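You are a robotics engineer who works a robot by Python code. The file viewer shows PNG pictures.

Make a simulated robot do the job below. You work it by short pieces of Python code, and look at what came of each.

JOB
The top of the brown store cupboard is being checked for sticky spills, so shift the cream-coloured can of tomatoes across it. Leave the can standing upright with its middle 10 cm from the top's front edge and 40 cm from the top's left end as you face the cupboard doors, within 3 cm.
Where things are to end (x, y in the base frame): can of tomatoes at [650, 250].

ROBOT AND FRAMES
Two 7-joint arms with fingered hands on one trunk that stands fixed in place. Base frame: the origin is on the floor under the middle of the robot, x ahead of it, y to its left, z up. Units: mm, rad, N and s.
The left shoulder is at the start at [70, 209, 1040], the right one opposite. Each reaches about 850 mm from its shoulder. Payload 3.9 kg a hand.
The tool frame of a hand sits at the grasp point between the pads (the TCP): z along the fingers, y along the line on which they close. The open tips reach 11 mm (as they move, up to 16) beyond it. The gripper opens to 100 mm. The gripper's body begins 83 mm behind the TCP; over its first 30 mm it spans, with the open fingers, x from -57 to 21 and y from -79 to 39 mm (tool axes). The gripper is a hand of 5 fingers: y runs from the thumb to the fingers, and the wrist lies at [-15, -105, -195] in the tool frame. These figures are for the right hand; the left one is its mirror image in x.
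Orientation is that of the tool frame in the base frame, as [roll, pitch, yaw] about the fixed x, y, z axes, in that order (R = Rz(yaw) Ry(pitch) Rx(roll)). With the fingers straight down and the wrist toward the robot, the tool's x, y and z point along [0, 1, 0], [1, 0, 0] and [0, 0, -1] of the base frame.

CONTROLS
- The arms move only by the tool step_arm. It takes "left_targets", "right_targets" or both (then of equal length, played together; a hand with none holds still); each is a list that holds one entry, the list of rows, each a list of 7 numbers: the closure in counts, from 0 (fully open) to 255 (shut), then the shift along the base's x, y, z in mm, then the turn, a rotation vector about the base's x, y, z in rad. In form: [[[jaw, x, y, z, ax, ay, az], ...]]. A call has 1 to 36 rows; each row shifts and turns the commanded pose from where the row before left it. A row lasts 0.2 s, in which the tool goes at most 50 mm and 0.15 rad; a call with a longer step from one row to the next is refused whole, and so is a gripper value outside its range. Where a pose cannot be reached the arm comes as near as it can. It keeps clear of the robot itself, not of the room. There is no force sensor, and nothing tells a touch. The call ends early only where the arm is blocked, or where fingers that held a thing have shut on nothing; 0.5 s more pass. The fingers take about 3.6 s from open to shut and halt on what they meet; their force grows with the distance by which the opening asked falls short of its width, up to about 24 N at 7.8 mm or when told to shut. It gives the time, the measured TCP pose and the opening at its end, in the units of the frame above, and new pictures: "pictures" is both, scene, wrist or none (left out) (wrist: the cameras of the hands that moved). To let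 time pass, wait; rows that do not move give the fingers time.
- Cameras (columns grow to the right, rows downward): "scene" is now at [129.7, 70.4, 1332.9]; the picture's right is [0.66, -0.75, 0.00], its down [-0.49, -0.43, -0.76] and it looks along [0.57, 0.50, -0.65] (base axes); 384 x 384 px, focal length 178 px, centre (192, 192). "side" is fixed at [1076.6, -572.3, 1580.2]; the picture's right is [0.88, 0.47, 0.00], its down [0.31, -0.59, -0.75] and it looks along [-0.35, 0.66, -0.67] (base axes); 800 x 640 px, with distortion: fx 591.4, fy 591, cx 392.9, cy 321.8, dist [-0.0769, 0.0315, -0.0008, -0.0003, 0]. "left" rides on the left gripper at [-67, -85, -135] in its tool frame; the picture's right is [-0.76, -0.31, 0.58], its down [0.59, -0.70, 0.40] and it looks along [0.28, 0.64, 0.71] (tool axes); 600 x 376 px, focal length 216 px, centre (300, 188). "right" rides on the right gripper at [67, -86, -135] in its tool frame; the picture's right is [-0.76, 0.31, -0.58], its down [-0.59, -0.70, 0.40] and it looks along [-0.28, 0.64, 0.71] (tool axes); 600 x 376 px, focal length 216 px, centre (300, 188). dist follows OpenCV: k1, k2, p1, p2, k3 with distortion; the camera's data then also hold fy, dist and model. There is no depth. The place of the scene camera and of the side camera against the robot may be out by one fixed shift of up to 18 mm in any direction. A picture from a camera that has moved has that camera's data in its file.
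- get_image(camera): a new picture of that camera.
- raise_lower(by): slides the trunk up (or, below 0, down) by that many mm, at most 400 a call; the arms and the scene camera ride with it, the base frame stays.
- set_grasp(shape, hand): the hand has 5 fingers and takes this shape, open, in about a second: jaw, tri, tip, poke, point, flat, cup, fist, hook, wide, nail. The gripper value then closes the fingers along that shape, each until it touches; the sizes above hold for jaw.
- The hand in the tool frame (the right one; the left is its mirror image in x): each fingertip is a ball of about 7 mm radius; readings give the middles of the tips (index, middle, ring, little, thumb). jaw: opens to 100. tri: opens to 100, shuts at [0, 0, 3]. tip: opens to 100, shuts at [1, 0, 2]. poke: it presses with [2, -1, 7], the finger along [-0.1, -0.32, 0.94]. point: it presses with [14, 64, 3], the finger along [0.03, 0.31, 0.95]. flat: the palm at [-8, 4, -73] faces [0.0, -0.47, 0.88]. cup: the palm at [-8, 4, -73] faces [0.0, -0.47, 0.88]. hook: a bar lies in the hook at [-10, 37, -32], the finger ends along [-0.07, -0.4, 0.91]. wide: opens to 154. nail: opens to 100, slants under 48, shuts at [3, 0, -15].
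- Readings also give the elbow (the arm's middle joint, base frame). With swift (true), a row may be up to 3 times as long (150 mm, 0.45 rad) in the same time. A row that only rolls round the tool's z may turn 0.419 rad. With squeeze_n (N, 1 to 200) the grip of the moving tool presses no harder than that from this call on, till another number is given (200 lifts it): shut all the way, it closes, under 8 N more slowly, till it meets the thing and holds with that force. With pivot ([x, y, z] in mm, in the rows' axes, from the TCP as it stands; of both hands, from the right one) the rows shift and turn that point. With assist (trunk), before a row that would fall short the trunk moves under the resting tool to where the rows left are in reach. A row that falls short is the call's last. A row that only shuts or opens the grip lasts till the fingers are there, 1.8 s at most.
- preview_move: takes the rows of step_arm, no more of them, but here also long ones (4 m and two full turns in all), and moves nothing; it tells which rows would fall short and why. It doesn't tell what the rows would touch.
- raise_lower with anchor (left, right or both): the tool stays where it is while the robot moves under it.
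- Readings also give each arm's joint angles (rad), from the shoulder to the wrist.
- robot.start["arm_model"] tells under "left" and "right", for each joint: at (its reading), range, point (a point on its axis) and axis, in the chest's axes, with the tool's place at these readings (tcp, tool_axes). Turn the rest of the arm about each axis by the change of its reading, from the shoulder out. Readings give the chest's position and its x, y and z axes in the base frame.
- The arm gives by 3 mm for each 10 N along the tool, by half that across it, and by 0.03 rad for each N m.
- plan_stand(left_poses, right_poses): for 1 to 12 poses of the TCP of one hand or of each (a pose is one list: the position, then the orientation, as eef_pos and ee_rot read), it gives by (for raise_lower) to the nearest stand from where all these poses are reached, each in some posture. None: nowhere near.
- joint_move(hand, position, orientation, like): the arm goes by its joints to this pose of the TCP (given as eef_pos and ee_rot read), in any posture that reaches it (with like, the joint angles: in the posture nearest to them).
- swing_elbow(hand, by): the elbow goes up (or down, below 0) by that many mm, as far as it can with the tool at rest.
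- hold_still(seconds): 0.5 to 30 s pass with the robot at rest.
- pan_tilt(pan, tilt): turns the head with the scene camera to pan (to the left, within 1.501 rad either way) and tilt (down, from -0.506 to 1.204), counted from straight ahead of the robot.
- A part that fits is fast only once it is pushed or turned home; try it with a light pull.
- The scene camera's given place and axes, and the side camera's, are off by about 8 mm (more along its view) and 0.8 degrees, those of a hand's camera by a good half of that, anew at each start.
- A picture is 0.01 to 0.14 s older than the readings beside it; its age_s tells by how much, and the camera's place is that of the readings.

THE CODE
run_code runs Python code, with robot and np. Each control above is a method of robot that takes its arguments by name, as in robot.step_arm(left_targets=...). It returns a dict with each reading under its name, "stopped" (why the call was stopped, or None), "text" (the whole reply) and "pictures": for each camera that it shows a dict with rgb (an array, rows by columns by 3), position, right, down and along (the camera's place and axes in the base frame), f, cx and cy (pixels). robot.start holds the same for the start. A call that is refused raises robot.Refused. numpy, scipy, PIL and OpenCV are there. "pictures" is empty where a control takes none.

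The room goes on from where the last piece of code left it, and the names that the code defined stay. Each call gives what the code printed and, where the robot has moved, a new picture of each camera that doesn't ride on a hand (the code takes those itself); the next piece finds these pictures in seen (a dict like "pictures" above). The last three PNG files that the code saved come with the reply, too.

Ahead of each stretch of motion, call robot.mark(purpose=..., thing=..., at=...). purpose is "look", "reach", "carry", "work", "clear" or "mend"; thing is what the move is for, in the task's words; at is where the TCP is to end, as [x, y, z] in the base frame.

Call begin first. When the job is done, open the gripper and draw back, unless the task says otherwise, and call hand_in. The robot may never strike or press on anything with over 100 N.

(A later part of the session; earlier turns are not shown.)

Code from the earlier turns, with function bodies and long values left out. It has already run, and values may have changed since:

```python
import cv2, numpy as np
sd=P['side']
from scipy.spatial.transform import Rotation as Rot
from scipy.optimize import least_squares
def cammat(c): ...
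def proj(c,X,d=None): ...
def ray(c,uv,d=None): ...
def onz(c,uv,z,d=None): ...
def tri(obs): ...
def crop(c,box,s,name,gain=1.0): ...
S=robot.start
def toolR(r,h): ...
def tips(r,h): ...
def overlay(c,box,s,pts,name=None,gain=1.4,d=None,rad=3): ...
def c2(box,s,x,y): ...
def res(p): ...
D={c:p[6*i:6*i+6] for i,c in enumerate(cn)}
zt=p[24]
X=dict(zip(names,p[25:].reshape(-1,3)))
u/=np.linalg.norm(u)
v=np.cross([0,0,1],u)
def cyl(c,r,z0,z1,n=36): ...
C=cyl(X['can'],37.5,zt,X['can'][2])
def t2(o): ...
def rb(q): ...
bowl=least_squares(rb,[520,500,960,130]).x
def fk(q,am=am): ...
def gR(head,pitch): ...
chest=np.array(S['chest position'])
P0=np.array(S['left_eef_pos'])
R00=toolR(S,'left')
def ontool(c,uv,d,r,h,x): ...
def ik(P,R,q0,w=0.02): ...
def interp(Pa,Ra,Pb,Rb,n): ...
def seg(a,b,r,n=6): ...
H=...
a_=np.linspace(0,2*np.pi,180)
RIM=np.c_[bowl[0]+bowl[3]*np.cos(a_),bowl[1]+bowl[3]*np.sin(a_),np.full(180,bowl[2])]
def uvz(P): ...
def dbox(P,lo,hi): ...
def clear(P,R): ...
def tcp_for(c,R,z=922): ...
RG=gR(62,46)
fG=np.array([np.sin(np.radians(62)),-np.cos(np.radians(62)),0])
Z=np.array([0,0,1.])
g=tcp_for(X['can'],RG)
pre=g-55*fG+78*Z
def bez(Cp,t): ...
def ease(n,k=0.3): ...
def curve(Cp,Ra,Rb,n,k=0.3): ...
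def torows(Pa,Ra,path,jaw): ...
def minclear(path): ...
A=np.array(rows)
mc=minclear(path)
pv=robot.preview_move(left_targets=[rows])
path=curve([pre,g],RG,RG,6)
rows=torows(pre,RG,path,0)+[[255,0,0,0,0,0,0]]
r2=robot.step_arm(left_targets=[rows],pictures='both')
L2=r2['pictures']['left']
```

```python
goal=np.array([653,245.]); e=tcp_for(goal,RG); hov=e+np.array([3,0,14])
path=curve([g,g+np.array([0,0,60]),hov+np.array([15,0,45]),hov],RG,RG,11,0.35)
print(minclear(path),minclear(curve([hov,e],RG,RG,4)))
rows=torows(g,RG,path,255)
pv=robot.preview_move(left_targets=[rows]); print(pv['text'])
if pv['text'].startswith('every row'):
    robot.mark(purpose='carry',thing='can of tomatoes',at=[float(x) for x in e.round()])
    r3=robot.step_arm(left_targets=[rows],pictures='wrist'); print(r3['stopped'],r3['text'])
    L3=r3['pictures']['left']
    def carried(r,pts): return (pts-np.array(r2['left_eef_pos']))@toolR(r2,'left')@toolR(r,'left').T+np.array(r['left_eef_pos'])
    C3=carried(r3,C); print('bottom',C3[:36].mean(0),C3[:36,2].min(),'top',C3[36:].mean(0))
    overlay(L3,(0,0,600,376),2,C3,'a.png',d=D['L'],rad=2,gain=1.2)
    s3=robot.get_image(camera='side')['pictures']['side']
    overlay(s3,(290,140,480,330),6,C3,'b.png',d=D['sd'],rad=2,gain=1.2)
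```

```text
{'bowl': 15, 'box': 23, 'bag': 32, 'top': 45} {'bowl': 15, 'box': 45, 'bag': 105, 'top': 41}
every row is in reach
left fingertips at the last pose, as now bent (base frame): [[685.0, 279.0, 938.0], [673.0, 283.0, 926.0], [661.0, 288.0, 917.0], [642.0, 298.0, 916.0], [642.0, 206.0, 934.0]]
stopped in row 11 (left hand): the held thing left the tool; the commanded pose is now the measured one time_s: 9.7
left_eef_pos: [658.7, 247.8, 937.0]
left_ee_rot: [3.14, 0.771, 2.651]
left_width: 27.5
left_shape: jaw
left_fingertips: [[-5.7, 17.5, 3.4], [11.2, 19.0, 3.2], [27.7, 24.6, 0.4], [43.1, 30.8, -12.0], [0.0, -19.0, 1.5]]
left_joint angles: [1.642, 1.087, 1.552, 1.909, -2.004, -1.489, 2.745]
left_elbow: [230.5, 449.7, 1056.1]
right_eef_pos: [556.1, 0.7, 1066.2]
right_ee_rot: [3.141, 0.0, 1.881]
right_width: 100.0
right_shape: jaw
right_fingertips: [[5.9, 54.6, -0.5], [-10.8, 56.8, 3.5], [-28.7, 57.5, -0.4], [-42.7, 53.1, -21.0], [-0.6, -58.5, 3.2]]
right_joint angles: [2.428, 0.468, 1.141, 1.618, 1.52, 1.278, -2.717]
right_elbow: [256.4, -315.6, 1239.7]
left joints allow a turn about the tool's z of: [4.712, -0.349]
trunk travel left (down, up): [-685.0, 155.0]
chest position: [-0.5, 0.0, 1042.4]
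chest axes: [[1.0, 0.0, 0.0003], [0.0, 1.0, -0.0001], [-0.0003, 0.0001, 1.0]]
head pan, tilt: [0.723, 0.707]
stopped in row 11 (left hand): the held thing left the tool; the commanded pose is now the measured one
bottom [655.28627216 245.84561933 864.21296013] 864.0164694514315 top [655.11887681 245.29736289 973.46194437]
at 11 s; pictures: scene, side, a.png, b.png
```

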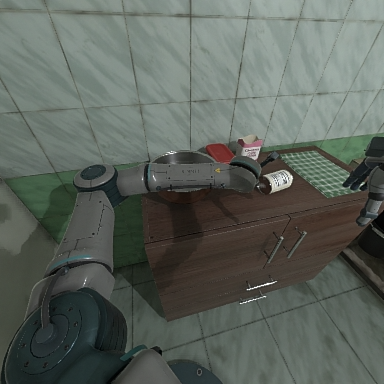

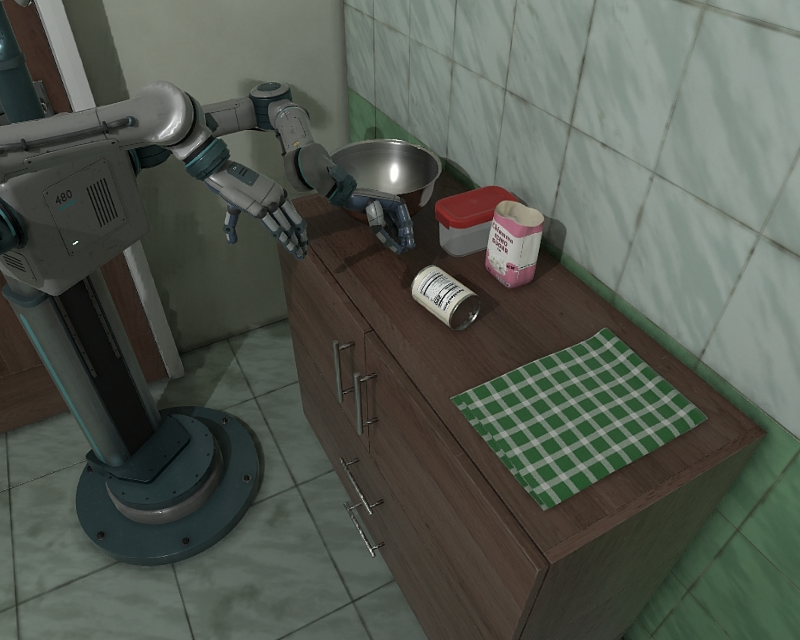

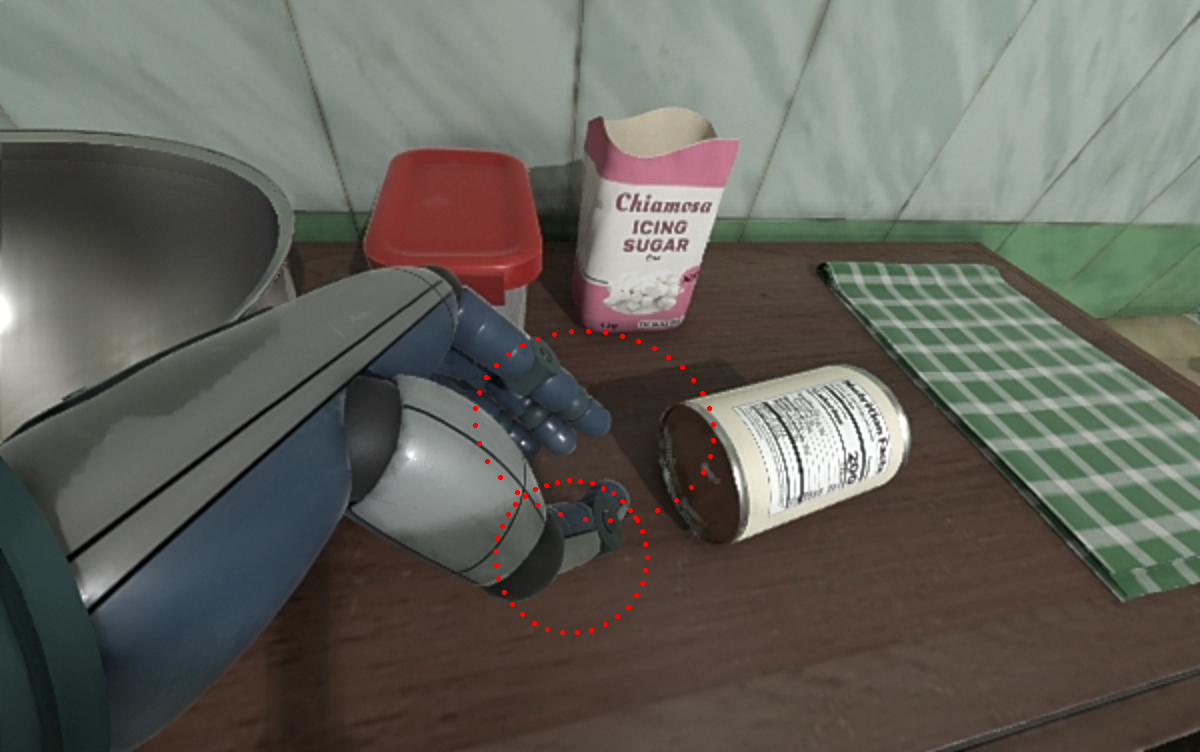

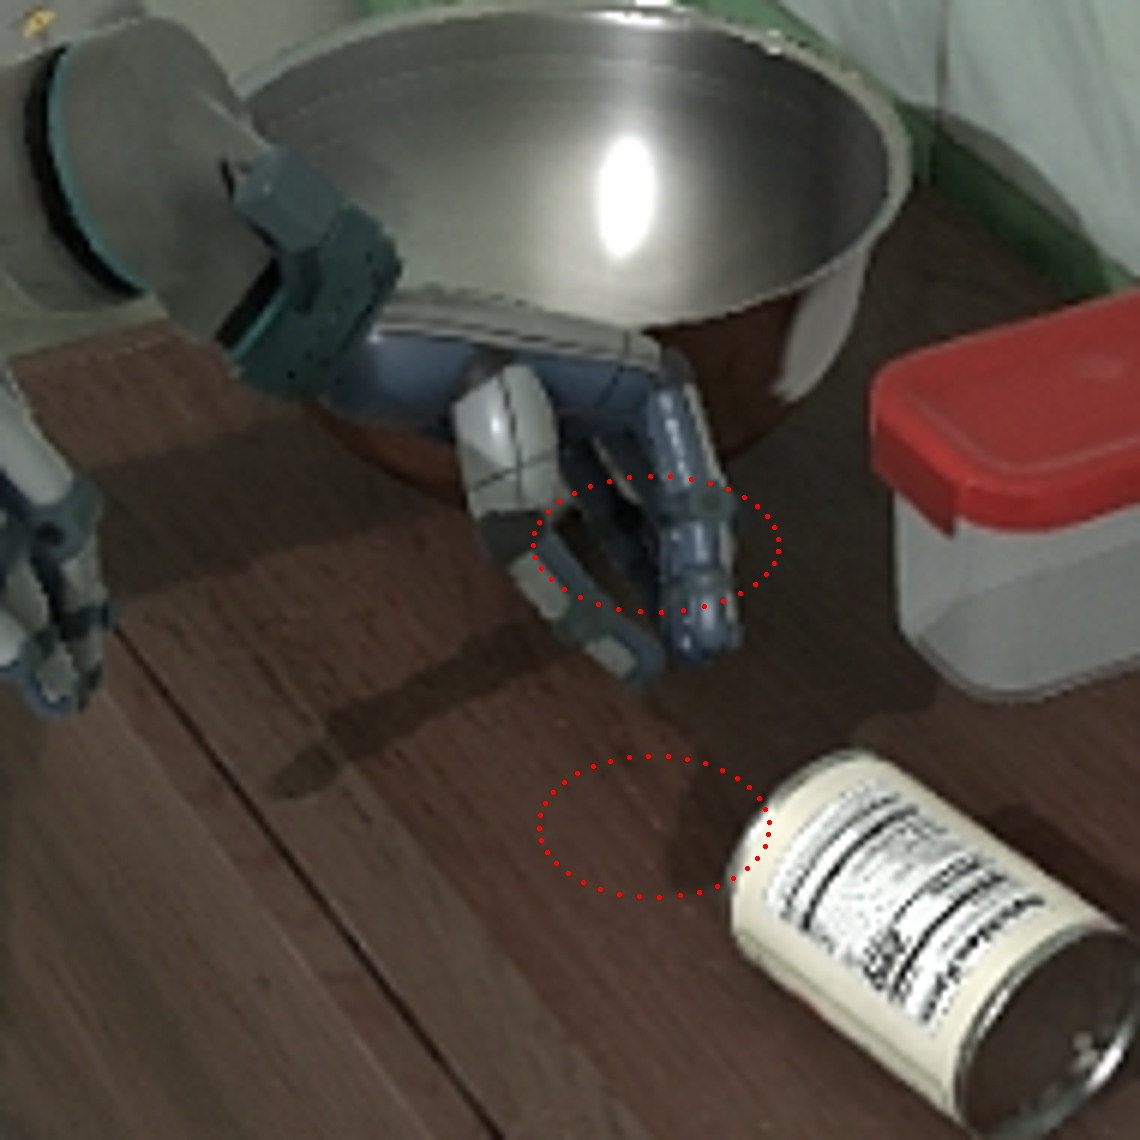

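```python
ri=robot.get_image(camera='left'); L4=ri['pictures']['left']; print({k:v_ for k,v_ in ri.items() if k!='pictures'})
s4=robot.get_image(camera='side')['pictures']['side']
R4=robot.get_image(camera='right')['pictures']['right']
c4=robot.get_image(camera='scene')['pictures']['scene']
print('side change',np.abs(s4['rgb'][255:340,400:490].astype(float)-s3['rgb'][255:340,400:490]).mean(),np.abs(s4['rgb'][400:480,500:600].astype(float)-s3['rgb'][400:480,500:600]).mean())
crop(L4,(310,165,470,290),8,'a.png',1.3)
crop(s4,(400,255,490,340),12,'b.png',1.3)
crop(R4,(150,40,310,170),8,'c.png',1.3)
```

```text
{'stopped': None, 'text': 'taken', 'taken': ''}
side change 0.8438779956427015 0.8101666666666667
at 11 s; pictures: a.png, b.png, c.png
```

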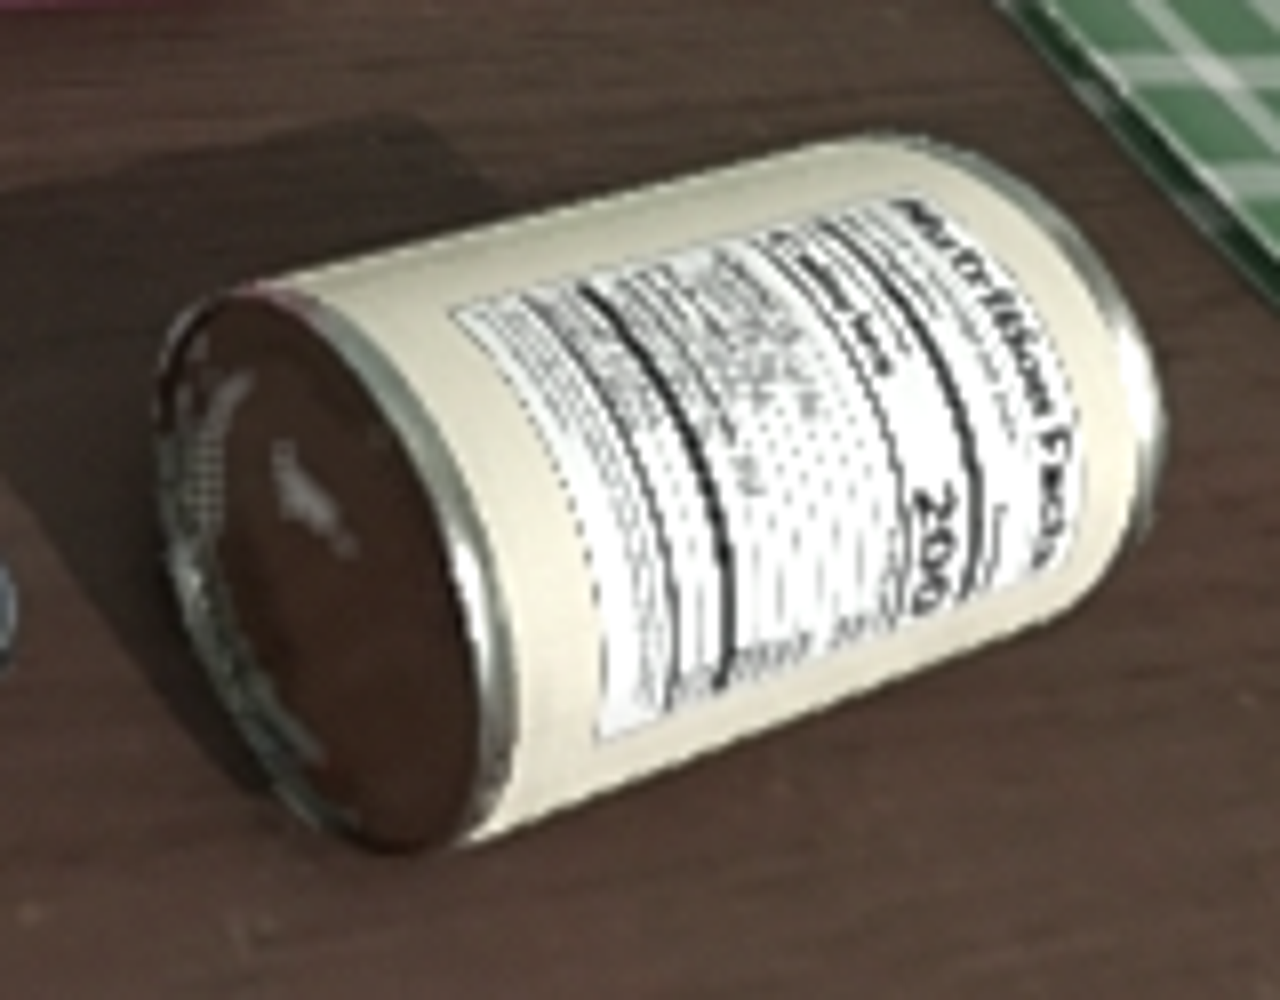

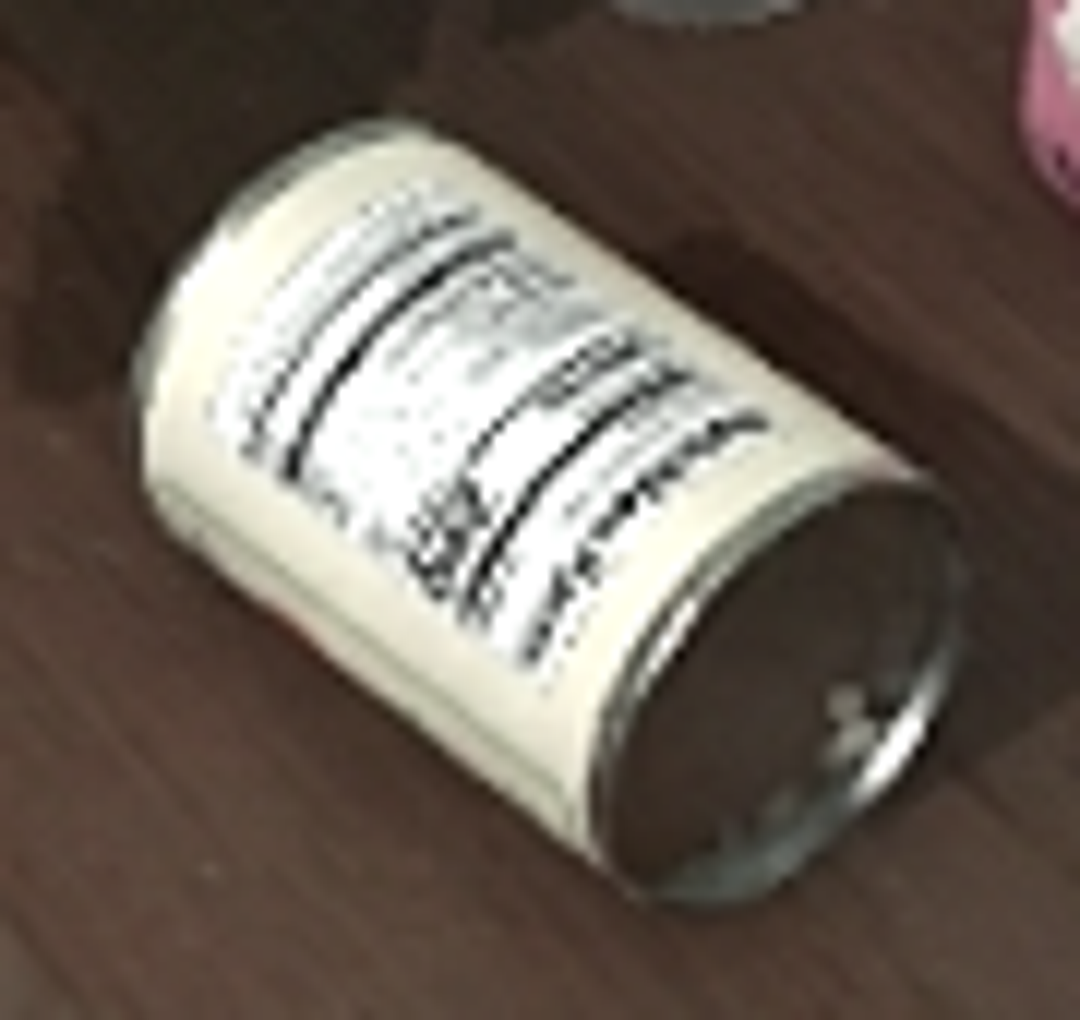

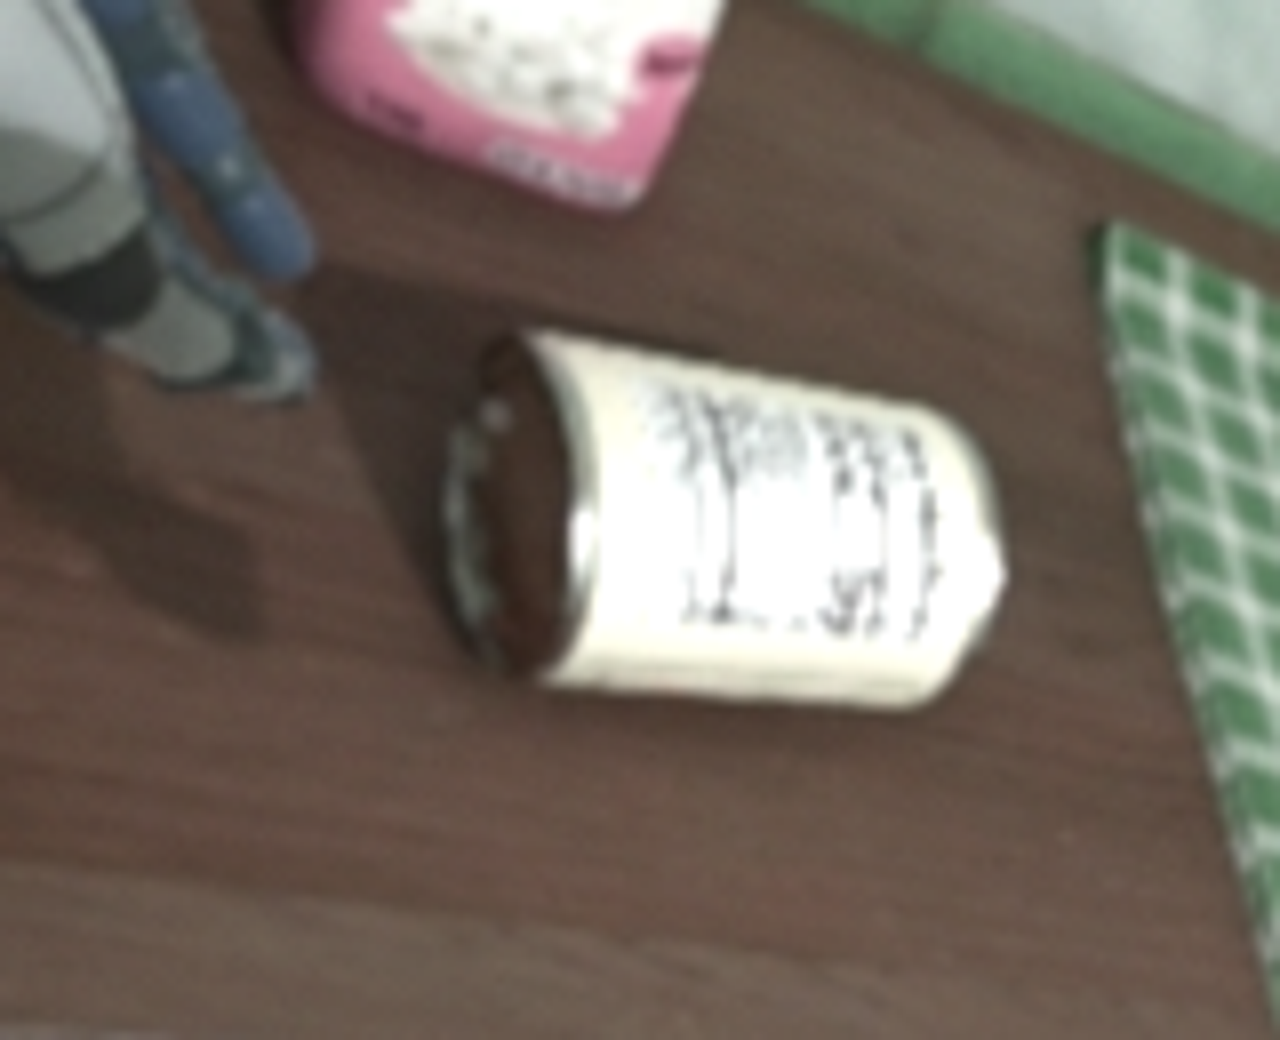

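```python
def circ(c,ax,r,n=360):
    ax=ax/np.linalg.norm(ax); a=np.cross(ax,[0.3,0.9,0.1]);a/=np.linalg.norm(a);b=np.cross(ax,a)
    t=np.linspace(0,2*np.pi,n,endpoint=False); return c+r*(np.outer(np.cos(t),a)+np.outer(np.sin(t),b))
def pd(poly,q):
    a=poly;b=np.roll(poly,-1,0);d=b-a;t=np.clip(((q-a)*d).sum(1)/(d*d).sum(1),0,1);w=q-a-d*t[:,None];n=np.linalg.norm(w,axis=1);i=n.argmin()
    return n[i]*np.sign(d[i,0]*w[i,1]-d[i,1]*w[i,0])
O=[(L4,D['L'],-1,[c2((310,165),8,*q) for q in[(245,285),(180,322),(153,400),(163,540),(215,690),(300,812),(400,856),(470,820),(492,720),(470,560),(410,430),(330,335)]]),
   (L4,D['L'],1,[c2((310,165),8,*q) for q in[(900,130),(980,152),(1060,215),(1130,315),(1167,420),(1155,510)]]),
   (s4,D['sd'],1,[c2((400,255),12,*q) for q in[(890,470),(780,515),(670,615),(600,740),(600,850),(690,908),(800,868),(900,770),(962,640),(960,530)]]),
   (s4,D['sd'],-1,[c2((400,255),12,*q) for q in[(380,116),(300,146),(220,212),(160,300),(132,380)]]),
   (R4,D['R'],-1,[c2((150,40),8,*q) for q in[(515,328),(443,490),(455,610),(515,683),(578,560),(570,420)]]),
   (R4,D['R'],1,[c2((150,40),8,*q) for q in[(970,440),(998,510),(990,610),(945,685)]])]
def rc(q):
    ax=np.array([np.cos(q[3]),np.sin(q[3]),0]);r=[]
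    for c,d,s,pts in O:
        poly=proj(c,circ(q[:3]+s*ax*q[5]/2,ax,q[4]),d)
        r+=[pd(poly,np.array(x)) for x in pts]
    return r
sl=least_squares(rc,[770,205,888,-0.45,37,108],x_scale=[1,1,1,.01,1,1]); qc=sl.x; print(qc.round(2),np.degrees(qc[3]),np.std(sl.fun))
cc=qc[:3]; ca=np.array([np.cos(qc[3]),np.sin(qc[3]),0]); print(uvz(cc))
CL=np.vstack([circ(cc+s*ca*qc[5]/2,ca,qc[4],36) for s in(-1,1)])
overlay(L4,(310,165,470,290),8,CL,'a.png',d=D['L'],rad=3,gain=1.2)
overlay(s4,(400,255,490,340),12,CL,'b.png',d=D['sd'],rad=3,gain=1.2)
```

```text
[ 7.7043e+02  2.0339e+02  8.8893e+02 -4.2000e-01  3.7760e+01  1.0868e+02] -23.936911884374627 0.48527158995352804
[520.12942778 134.27614213 888.93234465]
at 11 s; pictures: a.png, b.png
```

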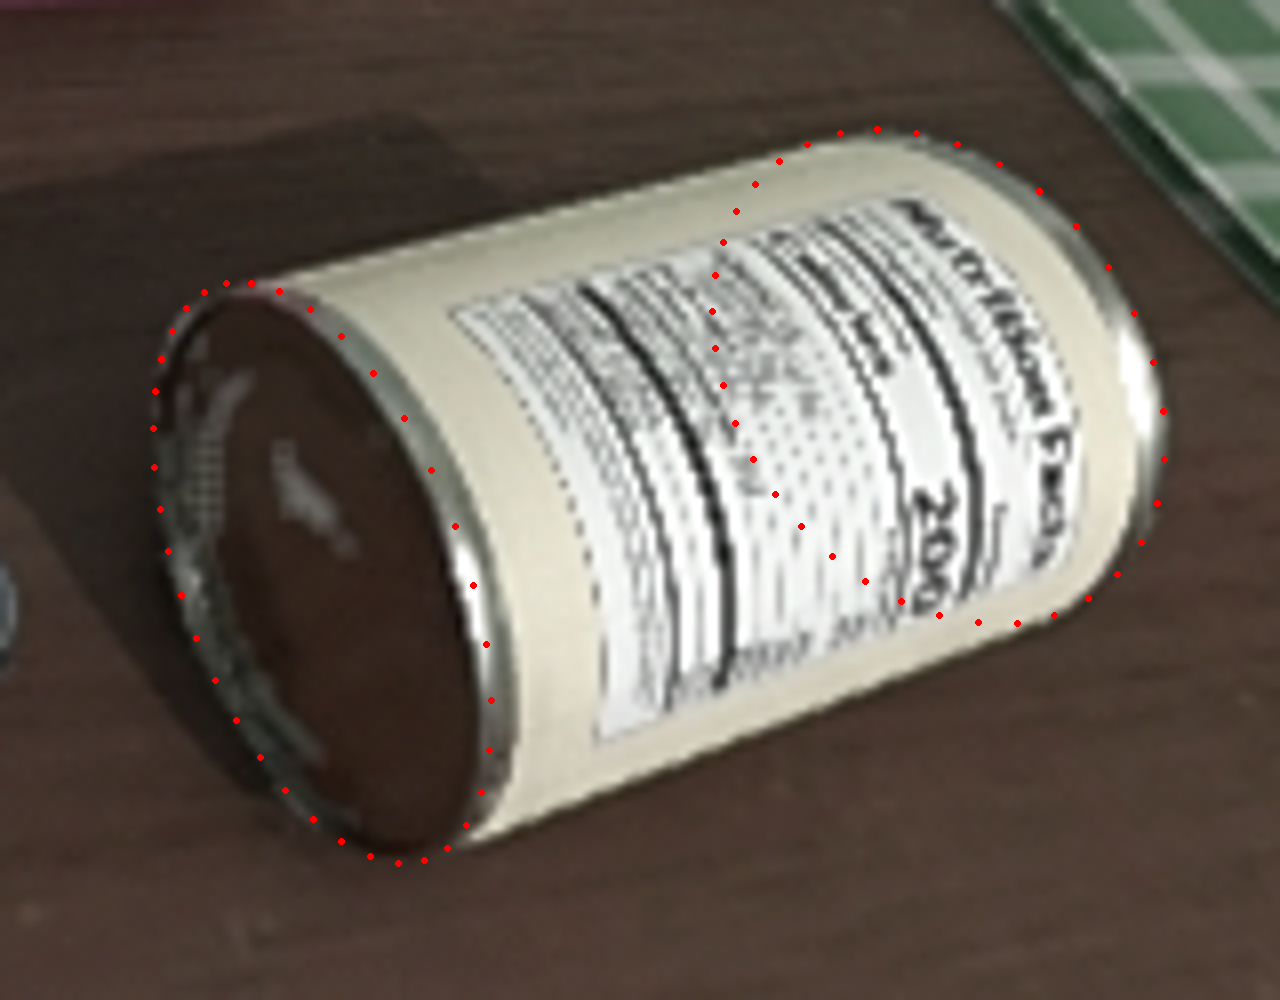

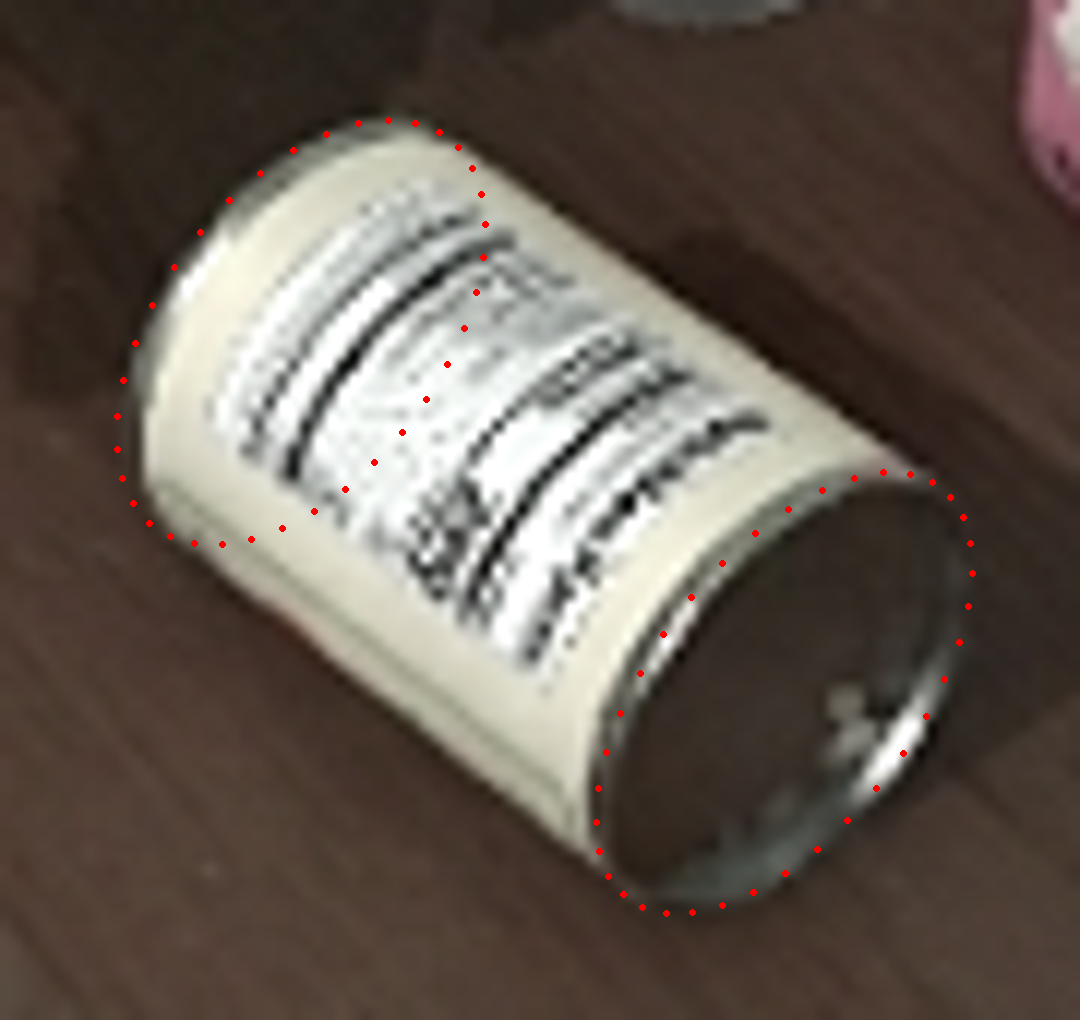

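```python
q3=np.array(r3['left_joint angles']); chest=np.array(r3['chest position'])
P3=np.array(r3['left_eef_pos']);R3=toolR(r3,'left')
for q4 in[0.035,0.1,0.2,0.3,0.4,0.5,0.7]:
    q=q3.copy();q[3]=q4;pts=fk(q)[2];print(q4,np.linalg.norm(pts[5]-pts[1]).round(1))
hd=90+np.degrees(qc[3])
def grasp(pitch,roll,s,depth,yc=-4):
    R=Rot.from_rotvec(ca*np.radians(roll)).as_matrix()@gR(hd,pitch)
    return cc+s*ca-R@np.array([0,yc,-depth]),R
sh=chest+np.array([70,208.7,0])
for pitch in[65,70,75,80,85]:
    print(pitch,[(roll,round(np.linalg.norm(grasp(pitch,roll,20,16)[0]+grasp(pitch,roll,20,16)[1]@np.array([15,-105,-195])-sh))) for roll in(-20,0,10,20,30)])
for head in[30,40,50,60,70,80]:
    q=q3.copy(); a=(P3,R3)
    for pitch in[30,15,0]:
        R=gR(head,pitch); b=(np.array([652,245,927])-R@np.array([0,-4,-16]),R)
        for Pp,Rr in interp(*a,*b,6): q=ik(Pp,Rr,q)
        a=b; p_,r_,pts=fk(q); pts=pts+chest
        fa=min(np.linalg.norm(RIM-c,axis=1).min() for c,_ in seg(pts[3],pts[5],0,20))
        print(head,pitch,q.round(2),'err',np.linalg.norm(p_+chest-b[0]).round(1),'elbow',pts[3].round(),'wrist',uvz(pts[5]).round(),'fa',round(fa),clear(*b))
```

```text
0.035 626.0
0.1 627.3
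0.2 627.9
0.3 627.0
0.4 624.5
0.5 620.4
0.7 607.8
65 [(-20, 622), (0, 601), (10, 594), (20, 590), (30, 589)]
70 [(-20, 636), (0, 614), (10, 607), (20, 602), (30, 601)]
75 [(-20, 650), (0, 628), (10, 621), (20, 616), (30, 614)]
80 [(-20, 665), (0, 643), (10, 635), (20, 630), (30, 628)]
85 [(-20, 680), (0, 657), (10, 650), (20, 645), (30, 643)]
30 30 [ 1.55  1.29  1.49  1.81 -2.01 -0.42  1.91] err 0.0 elbow [ 178.  477. 1038.] wrist [ 208.   82. 1004.] fa 30 {'bowl': -40, 'box': 42, 'bag': 103, 'top': 31}
30 15 [ 1.12  1.3   1.85  1.8  -2.55 -0.15  2.34] err 0.0 elbow [ 168.  479. 1004.] wrist [195.  89. 959.] fa 5 {'bowl': -20, 'box': 43, 'bag': 106, 'top': 25}
30 0 [ 0.47  1.11  2.55  1.74 -2.84 -0.    2.43] err 0.7 elbow [156. 460. 926.] wrist [194.  91. 913.] fa 59 {'bowl': -12, 'box': 47, 'bag': 110, 'top': 14}
40 30 [ 1.51  1.28  1.53  1.9  -2.36 -0.64  2.42] err 0.0 elbow [ 180.  476. 1034.] wrist [ 215.   50. 1004.] fa 34 {'bowl': -23, 'box': 45, 'bag': 106, 'top': 31}
40 15 [ 0.91  1.27  2.08  1.9  -2.84 -0.46  2.75] err 0.1 elbow [165. 477. 986.] wrist [201.  54. 959.] fa 18 {'bowl': -27, 'box': 47, 'bag': 107, 'top': 25}
40 0 [ 0.5   1.12  2.55  1.82 -2.84 -0.27  2.59] err 8.2 elbow [159. 460. 930.] wrist [201.  71. 936.] fa 40 {'bowl': 6, 'box': 51, 'bag': 108, 'top': 14}
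50 30 [ 1.5   1.24  1.53  1.96 -2.45 -0.91  2.74] err 0.0 elbow [ 191.  472. 1033.] wrist [ 227.   19. 1004.] fa 52 {'bowl': 1, 'box': 47, 'bag': 105, 'top': 31}
50 15 [ 0.64  1.16  2.38  1.97 -2.84 -0.78  2.81] err 0.1 elbow [168. 464. 948.] wrist [212.  20. 959.] fa 46 {'bowl': 1, 'box': 48, 'bag': 105, 'top': 25}
50 0 [ 0.52  1.1   2.55  1.93 -2.84 -0.66  2.8 ] err 11.2 elbow [164. 457. 928.] wrist [211.  34. 958.] fa 38 {'bowl': 28, 'box': 49, 'bag': 105, 'top': 14}
60 30 [ 1.51  1.17  1.53  1.98 -2.44 -1.2   2.98] err 0.0 elbow [ 209.  463. 1033.] wrist [ 244.  -10. 1003.] fa 70 {'bowl': 25, 'box': 46, 'bag': 104, 'top': 31}
60 15 [ 0.7   1.09  2.32  2.   -2.84 -1.1   2.98] err 0.9 elbow [183. 454. 939.] wrist [230. -11. 962.] fa 69 {'bowl': 25, 'box': 46, 'bag': 103, 'top': 25}
60 0 [ 0.54  1.02  2.55  2.   -2.84 -1.02  2.96] err 13.3 elbow [174. 446. 914.] wrist [224.  -2. 969.] fa 65 {'bowl': 45, 'box': 46, 'bag': 102, 'top': 14}
70 30 [ 0.98  1.01  2.13  1.97 -2.46 -1.58  2.98] err 0.0 elbow [224. 439. 958.] wrist [ 266.  -35. 1004.] fa 76 {'bowl': 44, 'box': 46, 'bag': 106, 'top': 31}
70 15 [ 0.6   0.91  2.47  2.   -2.84 -1.39  2.98] err 2.2 elbow [198. 424. 897.] wrist [251. -36. 968.] fa 93 {'bowl': 47, 'box': 44, 'bag': 104, 'top': 25}
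70 0 [ 0.56  0.92  2.55  2.   -2.84 -1.27  2.98] err 15.0 elbow [191. 428. 896.] wrist [243. -23. 976.] fa 82 {'bowl': 54, 'box': 44, 'bag': 102, 'top': 14}
80 30 [ 0.75  0.75  2.43  1.92 -2.58 -1.87  2.98] err 0.0 elbow [239. 390. 893.] wrist [ 292.  -56. 1003.] fa 99 {'bowl': 47, 'box': 47, 'bag': 110, 'top': 31}
80 15 [ 0.59  0.73  2.54  1.97 -2.84 -1.65  2.98] err 5.3 elbow [215. 389. 869.] wrist [274. -54. 980.] fa 110 {'bowl': 49, 'box': 45, 'bag': 108, 'top': 25}
80 0 [ 0.6   0.81  2.55  1.98 -2.84 -1.49  2.98] err 18.0 elbow [209. 406. 882.] wrist [263. -39. 985.] fa 95 {'bowl': 56, 'box': 44, 'bag': 106, 'top': 14}
at 11 s; pictures: none, as the robot has not moved
```

```python
def report(tag,q,b):
    p_,r_,pts=fk(q); pts=pts+chest
    fa=min(np.linalg.norm(RIM-c,axis=1).min() for c,_ in seg(pts[3],pts[5],0,20))
    print(tag,q.round(2),'err',np.linalg.norm(p_+chest-b[0]).round(1),np.degrees(Rot.from_matrix(r_@b[1].T).magnitude()).round(1),'elbow',pts[3].round(),'wrist',pts[5].round(),'fa',round(fa),clear(*b))
qf=ik(P3,R3,np.r_[q3[:4],-0.5,1.49,-1.5],0.002); report('flip',qf,(P3,R3))
for br,qs in(('neg',q3),('pos',qf)):
    q=qs.copy();a=(P3,R3)
    for pitch in(60,70,74):
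        b=grasp(pitch,5,20,16)
        for Pp,Rr in interp(*a,*b,6): q=ik(Pp,Rr,q)
        a=b;report(br+' grasp %d'%pitch,q,b)
for head in[60,70,80]:
    q=qf.copy(); a=(P3,R3)
    for pitch in[30,15,0]:
        R=gR(head,pitch); b=(np.array([652,245,927])-R@np.array([0,-4,-16]),R)
        for Pp,Rr in interp(*a,*b,6): q=ik(Pp,Rr,q)
        a=b; report('pos %d %d'%(head,pitch),q,b)
for br,qs in(('neg',q3),('pos',qf)):
  for head in[0,20,40,60]:
    q=qs.copy(); a=(P3,R3)
    for pitch in[90,110,125]:
        R=gR(head,pitch); b=(np.array([652,225,889])-R@np.array([20,-4,-16]),R)
        for Pp,Rr in interp(*a,*b,8): q=ik(Pp,Rr,q)
        a=b; report(br+' %d %d'%(head,pitch),q,b)
```

```text
flip [ 1.5   1.08  1.72  1.91  0.22  1.54 -1.33] err 0.0 0.0 elbow [ 230.  450. 1035.] wrist [ 480.  224. 1066.] fa 95 {'bowl': 14, 'box': 45, 'bag': 106, 'top': 56}
neg grasp 60 [ 1.58  0.38  1.5   0.94 -1.96 -1.46  2.47] err 0.0 0.0 elbow [ 348.  287. 1042.] wrist [ 649.  133. 1027.] fa 108 {'bowl': 161, 'box': 81, 'bag': 66, 'top': 5}
neg grasp 70 [ 1.59  0.22  1.53  0.67 -1.85 -1.56  2.28] err 0.0 0.0 elbow [ 357.  242. 1045.] wrist [ 673.  121. 1043.] fa 138 {'bowl': 167, 'box': 81, 'bag': 67, 'top': 4}
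neg grasp 74 [ 1.59  0.11  1.54  0.49 -1.82 -1.57  2.17] err 0.0 0.0 elbow [ 359.  211. 1046.] wrist [ 684.  116. 1047.] fa 158 {'bowl': 171, 'box': 81, 'bag': 67, 'top': 4}
pos grasp 60 [ 1.52  0.38  1.63  0.94  0.23  1.5  -1.57] err 0.0 0.0 elbow [ 348.  287. 1029.] wrist [ 649.  133. 1027.] fa 103 {'bowl': 161, 'box': 81, 'bag': 66, 'top': 5}
pos grasp 70 [ 1.56  0.22  1.6   0.67  0.31  1.58 -1.8 ] err 0.0 0.0 elbow [ 357.  242. 1040.] wrist [ 673.  121. 1043.] fa 135 {'bowl': 167, 'box': 81, 'bag': 67, 'top': 4}
pos grasp 74 [ 1.57  0.11  1.6   0.49  0.33  1.59 -1.91] err 0.0 0.0 elbow [ 359.  211. 1043.] wrist [ 684.  116. 1047.] fa 157 {'bowl': 171, 'box': 81, 'bag': 67, 'top': 4}
pos 60 30 [ 1.31  1.17  1.75  1.98  0.01  1.23 -0.91] err 0.0 0.0 elbow [ 207.  462. 1012.] wrist [ 461.  239. 1004.] fa 67 {'bowl': 25, 'box': 46, 'bag': 104, 'top': 31}
pos 60 15 [ 1.17  1.19  1.77  2.   -0.31  1.09 -0.49] err 0.0 0.0 elbow [194. 466. 996.] wrist [448. 246. 959.] fa 63 {'bowl': 25, 'box': 46, 'bag': 103, 'top': 25}
pos 60 0 [ 1.04  1.17  1.79  1.96 -0.71  1.08 -0.08] err 0.0 0.0 elbow [194. 462. 977.] wrist [446. 247. 912.] fa 78 {'bowl': 45, 'box': 46, 'bag': 102, 'top': 14}
pos 70 30 [ 1.36  1.08  1.7   1.97 -0.13  1.52 -0.89] err 0.0 0.0 elbow [ 229.  448. 1012.] wrist [ 465.  206. 1004.] fa 77 {'bowl': 44, 'box': 46, 'bag': 106, 'top': 31}
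pos 70 15 [ 1.25  1.1   1.69  2.   -0.42  1.41 -0.54] err 0.0 0.0 elbow [218. 453. 996.] wrist [451. 210. 959.] fa 76 {'bowl': 47, 'box': 44, 'bag': 104, 'top': 25}
pos 70 0 [ 1.15  1.08  1.67  1.95 -0.76  1.41 -0.21] err 0.0 0.0 elbow [218. 449. 979.] wrist [449. 211. 912.] fa 86 {'bowl': 54, 'box': 44, 'bag': 102, 'top': 14}
pos 80 30 [ 1.43  0.97  1.63  1.92 -0.25  1.79 -0.9 ] err 0.0 0.0 elbow [ 254.  430. 1017.] wrist [ 474.  174. 1004.] fa 83 {'bowl': 47, 'box': 47, 'bag': 110, 'top': 31}
pos 80 15 [ 1.34  1.    1.6   1.95 -0.51  1.72 -0.6 ] err 0.0 0.0 elbow [ 246.  435. 1001.] wrist [460. 176. 959.] fa 81 {'bowl': 49, 'box': 45, 'bag': 108, 'top': 25}
pos 80 0 [ 1.26  0.97  1.56  1.91 -0.82  1.73 -0.33] err 0.0 0.0 elbow [247. 430. 985.] wrist [458. 176. 912.] fa 86 {'bowl': 56, 'box': 44, 'bag': 106, 'top': 14}
neg 0 90 [ 1.66  0.89  1.52  1.59 -1.59 -1.31  1.17] err 0.0 0.0 elbow [ 274.  414. 1059.] wrist [ 551.  220. 1068.] fa 94 {'bowl': 75, 'box': 84, 'bag': 129, 'top': 8}
neg 0 110 [ 1.71  0.75  1.42  1.58 -1.71 -1.57  1.27] err 0.0 0.0 elbow [ 299.  384. 1071.] wrist [ 551.  159. 1055.] fa 107 {'bowl': 113, 'box': 87, 'bag': 132, 'top': 2}
neg 0 125 [ 1.73  0.64  1.34  1.55 -1.77 -1.75  1.33] err 0.0 0.0 elbow [ 316.  358. 1075.] wrist [ 551.  118. 1033.] fa 114 {'bowl': 139, 'box': 91, 'bag': 133, 'top': 0}
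neg 20 90 [ 1.67  0.79  1.5   1.54 -1.63 -1.55  1.63] err 0.0 0.0 elbow [ 292.  393. 1063.] wrist [ 559.  186. 1068.] fa 101 {'bowl': 97, 'box': 68, 'bag': 120, 'top': 8}
neg 20 110 [ 1.71  0.6   1.4   1.41 -1.58 -1.84  1.65] err 0.0 0.0 elbow [ 322.  347. 1073.] wrist [ 579.  128. 1055.] fa 116 {'bowl': 131, 'box': 70, 'bag': 122, 'top': 2}
neg 20 125 [ 1.71  0.45  1.33  1.28 -1.55 -2.03  1.64] err 0.0 0.0 elbow [ 339.  309. 1074.] wrist [ 593.   90. 1033.] fa 126 {'bowl': 147, 'box': 72, 'bag': 122, 'top': 0}
neg 40 90 [ 1.68  0.67  1.49  1.43 -1.56 -1.81  2.04] err 0.0 0.0 elbow [ 312.  365. 1066.] wrist [ 578.  156. 1068.] fa 108 {'bowl': 98, 'box': 62, 'bag': 120, 'top': 8}
neg 40 110 [ 1.69  0.44  1.41  1.16 -1.41 -2.1   1.97] err 0.0 0.0 elbow [ 341.  305. 1070.] wrist [ 617.  109. 1055.] fa 125 {'bowl': 123, 'box': 63, 'bag': 119, 'top': 2}
neg 40 125 [ 1.66  0.25  1.35  0.91 -1.35 -2.27  1.89] err 0.0 0.0 elbow [ 355.  253. 1061.] wrist [ 643.   78. 1033.] fa 144 {'bowl': 130, 'box': 62, 'bag': 118, 'top': 0}
neg 60 90 [ 1.68  0.54  1.47  1.25 -1.41 -2.06  2.42] err 0.0 0.0 elbow [ 331.  331. 1069.] wrist [ 606.  135. 1068.] fa 116 {'bowl': 91, 'box': 64, 'bag': 119, 'top': 8}
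neg 60 110 [ 1.66  0.26  1.42  0.81 -1.24 -2.32  2.25] err 0.0 0.0 elbow [ 355.  254. 1062.] wrist [ 658.  104. 1056.] fa 142 {'bowl': 110, 'box': 63, 'bag': 121, 'top': 2}
neg 60 125 [ 1.58 -0.1   1.36  0.19 -1.32 -2.32  1.87] err 4.1 1.3 elbow [ 353.  152. 1038.] wrist [ 685.   85. 1034.] fa 203 {'bowl': 113, 'box': 64, 'bag': 122, 'top': 0}
pos 0 90 [ 1.61  0.89  1.58  1.59  0.78  1.34 -2.73] err 0.0 0.0 elbow [ 274.  414. 1052.] wrist [ 551.  220. 1068.] fa 90 {'bowl': 75, 'box': 84, 'bag': 129, 'top': 8}
pos 0 110 [ 1.73  0.75  1.39  1.58  0.53  1.55 -2.78] err 0.0 0.0 elbow [ 298.  383. 1074.] wrist [ 551.  159. 1056.] fa 109 {'bowl': 113, 'box': 87, 'bag': 132, 'top': 2}
pos 0 125 [ 1.8   0.62  1.24  1.55  0.38  1.7  -2.83] err 0.0 0.0 elbow [ 315.  354. 1090.] wrist [ 551.  118. 1033.] fa 123 {'bowl': 139, 'box': 91, 'bag': 133, 'top': 0}
pos 20 90 [ 1.65  0.79  1.54  1.54  0.58  1.56 -2.43] err 0.0 0.0 elbow [ 292.  394. 1059.] wrist [ 559.  186. 1068.] fa 99 {'bowl': 97, 'box': 68, 'bag': 120, 'top': 8}
pos 20 110 [ 1.77  0.59  1.33  1.41  0.47  1.79 -2.61] err 0.0 0.0 elbow [ 321.  345. 1085.] wrist [ 579.  128. 1056.] fa 123 {'bowl': 131, 'box': 70, 'bag': 122, 'top': 2}
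pos 20 125 [ 1.81  0.43  1.17  1.28  0.41  1.93 -2.76] err 0.0 0.0 elbow [ 338.  303. 1096.] wrist [ 593.   90. 1033.] fa 143 {'bowl': 147, 'box': 72, 'bag': 122, 'top': 0}
pos 40 90 [ 1.69  0.67  1.48  1.43  0.46  1.8  -2.23] err 0.0 0.0 elbow [ 312.  365. 1068.] wrist [ 578.  156. 1068.] fa 109 {'bowl': 98, 'box': 62, 'bag': 120, 'top': 8}
pos 40 110 [ 1.77  0.42  1.28  1.16  0.46  2.01 -2.52] err 0.0 0.0 elbow [ 340.  301. 1088.] wrist [ 617.  109. 1056.] fa 138 {'bowl': 123, 'box': 63, 'bag': 119, 'top': 2}
pos 40 125 [ 1.77  0.22  1.11  0.91  0.46  2.13 -2.77] err 0.0 0.0 elbow [ 354.  245. 1086.] wrist [ 643.   78. 1033.] fa 162 {'bowl': 130, 'box': 62, 'bag': 118, 'top': 0}
pos 60 90 [ 1.71  0.54  1.42  1.25  0.4   2.03 -2.08] err 0.0 0.0 elbow [ 330.  331. 1076.] wrist [ 606.  135. 1068.] fa 121 {'bowl': 91, 'box': 64, 'bag': 119, 'top': 8}
pos 60 110 [ 1.74  0.24  1.22  0.81  0.46  2.21 -2.5 ] err 0.0 0.0 elbow [ 354.  249. 1081.] wrist [ 658.  104. 1056.] fa 155 {'bowl': 110, 'box': 63, 'bag': 121, 'top': 2}
pos 60 125 [ 1.61 -0.11  1.06  0.19  0.45  2.28 -2.94] err 4.1 1.3 elbow [ 353.  152. 1038.] wrist [ 685.   85. 1034.] fa 203 {'bowl': 113, 'box': 64, 'bag': 122, 'top': 0}
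at 11 s; pictures: none, as the robot has not moved
```

```python
RH=[(np.array(r3['right_eef_pos'])+toolR(r3,'right')@(np.array(c)*[-1,1,1]),r) for c,r in H]
def dcan(P,c=None,a=None):
    c=cc if c is None else c; a=ca if a is None else a
    d=P-c;s=d@a;rr=np.linalg.norm(d-s*a)-37.5;ss=abs(s)-54.4
    return np.hypot(max(rr,0),max(ss,0))+min(max(rr,ss),0)
def clearq(q):
    p_,R,pts=fk(q);P=p_+chest;pts=pts+chest;c=clear(P,R)
    hp=[(P+R@x,r) for x,r in H]
    c['can']=round(min(dcan(x)-r for x,r in hp))
    c['right']=round(min(np.linalg.norm(x-y)-r-s for x,r in hp for y,s in RH))
    c['fa']=round(min(np.linalg.norm(RIM-x,axis=1).min() for x,_ in seg(pts[3],pts[5],0,20)))
    return c
def follow(q,path):
    cs=[]
    for b in path: q=ik(*b,q); cs.append(clearq(q))
    return q,{k:min(c[k] for c in cs) for k in cs[0]}
def flipsim(PS,RS,PE,RE):
    pa=curve([P3,P3+np.array([15,-12,80]),PS],R3,RS,10)
    qS,c1=follow(q3,pa); print('rise',qS.round(2),c1)
    qE=ik(PE,RE,np.r_[qS[:4],qS[4]+2.7,-qS[5],qS[6]-3.6],0.002); print('qE',qE.round(2),'elbow',(fk(qE)[2][3]+chest).round())
    cs=[];dev=0;low=1e9
    for t in np.linspace(0,1,21):
        q=qS+(qE-qS)*t;cs.append(clearq(q));P=fk(q)[0]+chest
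        d=PE-PS;tt=np.clip((P-PS)@d/(d@d),0,1);dev=max(dev,np.linalg.norm(P-PS-tt*d));low=min(low,P[2])
    print('flip dev',round(dev),'low',round(low),'mid',(fk((qS+qE)/2)[0]+chest).round(),{k:min(c[k] for c in cs) for k in cs[0]})
    return pa,qS,qE
for PS,hs,PE,he in[((730,215,1050),(38,32),(770,205,1030),(40,38)),((735,210,1060),(32,28),(775,200,1040),(36,32)),((715,220,1040),(44,34),(775,205,1020),(46,42))]:
    flipsim(np.array(PS,float),gR(*hs),np.array(PE,float),gR(*he))
```

```text
rise [ 1.68  1.01  1.69  1.56 -1.8  -0.88  2.  ] {'bowl': 14, 'box': 44, 'bag': 83, 'top': 59, 'can': 56, 'right': 129, 'fa': 103}
qE [ 1.71  0.83  1.63  1.35  0.87  0.94 -1.68] elbow [ 283.  402. 1075.]
flip dev 159 low 1030 mid [ 731.  138. 1189.] {'bowl': 106, 'box': 85, 'bag': 59, 'top': 147, 'can': 85, 'right': 74, 'fa': 121}
rise [ 1.66  1.    1.72  1.49 -1.65 -0.74  1.77] {'bowl': 14, 'box': 44, 'bag': 85, 'top': 60, 'can': 56, 'right': 130, 'fa': 103}
qE [ 1.66  0.85  1.69  1.32  0.99  0.8  -1.72] elbow [ 281.  405. 1064.]
flip dev 134 low 1040 mid [ 744.  165. 1186.] {'bowl': 104, 'box': 92, 'bag': 60, 'top': 153, 'can': 91, 'right': 100, 'fa': 112}
rise [ 1.7   1.04  1.67  1.67 -1.91 -1.01  2.23] {'bowl': 14, 'box': 44, 'bag': 88, 'top': 59, 'can': 56, 'right': 129, 'fa': 103}
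qE [ 1.75  0.77  1.57  1.32  0.75  1.07 -1.59] elbow [ 293.  388. 1084.]
flip dev 182 low 1020 mid [ 717.  107. 1182.] {'bowl': 96, 'box': 71, 'bag': 59, 'top': 138, 'can': 78, 'right': 43, 'fa': 125}
at 11 s; pictures: none, as the robot has not moved
```

```python
PS=np.array([732,214,1055.]);RS=gR(36,30)
pa=curve([P3,P3+np.array([15,-12,80]),PS],R3,RS,9)
rows=torows(P3,R3,pa,0)
pv=robot.preview_move(left_targets=[rows]); print(pv['text'])
G1=grasp(68,3,5,8)
if pv['text'].startswith('every row'):
    robot.mark(purpose='mend',thing='can of tomatoes',at=[float(x) for x in G1[0].round()])
    r5=robot.step_arm(left_targets=[rows],pictures='wrist'); print(r5['stopped'],r5['text'])
    chest=np.array(r5['chest position']); qS=np.array(r5['left_joint angles'])
    PE=np.array([768,206,1035.]);RE=gR(40,37)
    qE=ik(PE,RE,np.r_[qS[:4],qS[4]+2.7,-qS[5],qS[6]-3.6],0.002); print(qE.round(2))
    cs=[clearq(qS+(qE-qS)*t) for t in np.linspace(0,1,21)]
    print({k:min(c[k] for c in cs) for k in cs[0]},(fk((qS+qE)/2)[0]+chest).round())
```

```text
every row is in reach
left fingertips at the last pose, as now bent (base frame): [[750.0, 218.0, 1058.0], [735.0, 218.0, 1043.0], [734.0, 231.0, 1031.0], [737.0, 254.0, 1024.0], [727.0, 206.0, 1054.0]]
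None time_s: 13.1
left_eef_pos: [732.3, 214.9, 1055.2]
left_ee_rot: [3.137, 1.042, 2.196]
left_width: 99.5
left_shape: jaw
left_fingertips: [[-5.8, 56.1, 0.2], [11.4, 56.7, 3.7], [26.8, 57.6, 1.1], [43.4, 53.4, -21.6], [-0.1, -57.6, 2.5]]
left_joint angles: [1.689, 1.011, 1.682, 1.538, -1.758, -0.813, 1.934]
left_elbow: [246.2, 436.2, 1068.5]
right_eef_pos: [556.3, 0.7, 1066.2]
right_ee_rot: [3.141, 0.0, 1.881]
right_width: 100.0
right_shape: jaw
right_fingertips: [[5.9, 54.6, -0.5], [-10.8, 56.8, 3.5], [-28.7, 57.5, -0.4], [-42.7, 53.1, -21.0], [-0.6, -58.5, 3.2]]
right_joint angles: [2.429, 0.468, 1.141, 1.618, 1.52, 1.278, -2.717]
right_elbow: [258.6, -314.0, 1238.1]
left joints allow a turn about the tool's z of: [0.524, -1.571]
trunk travel left (down, up): [-685.0, 155.0]
chest position: [-0.3, -0.1, 1042.2]
chest axes: [[1.0, 0.0, 0.0001], [0.0, 1.0, 0.0], [-0.0001, 0.0, 1.0]]
head pan, tilt: [0.723, 0.707]
[ 1.72  0.85  1.63  1.36  0.88  0.92 -1.66]
{'bowl': 105, 'box': 89, 'bag': 61, 'top': 151, 'can': 89, 'right': 84, 'fa': 122} [ 735.  148. 1191.]
at 13 s; pictures: scene, side
```

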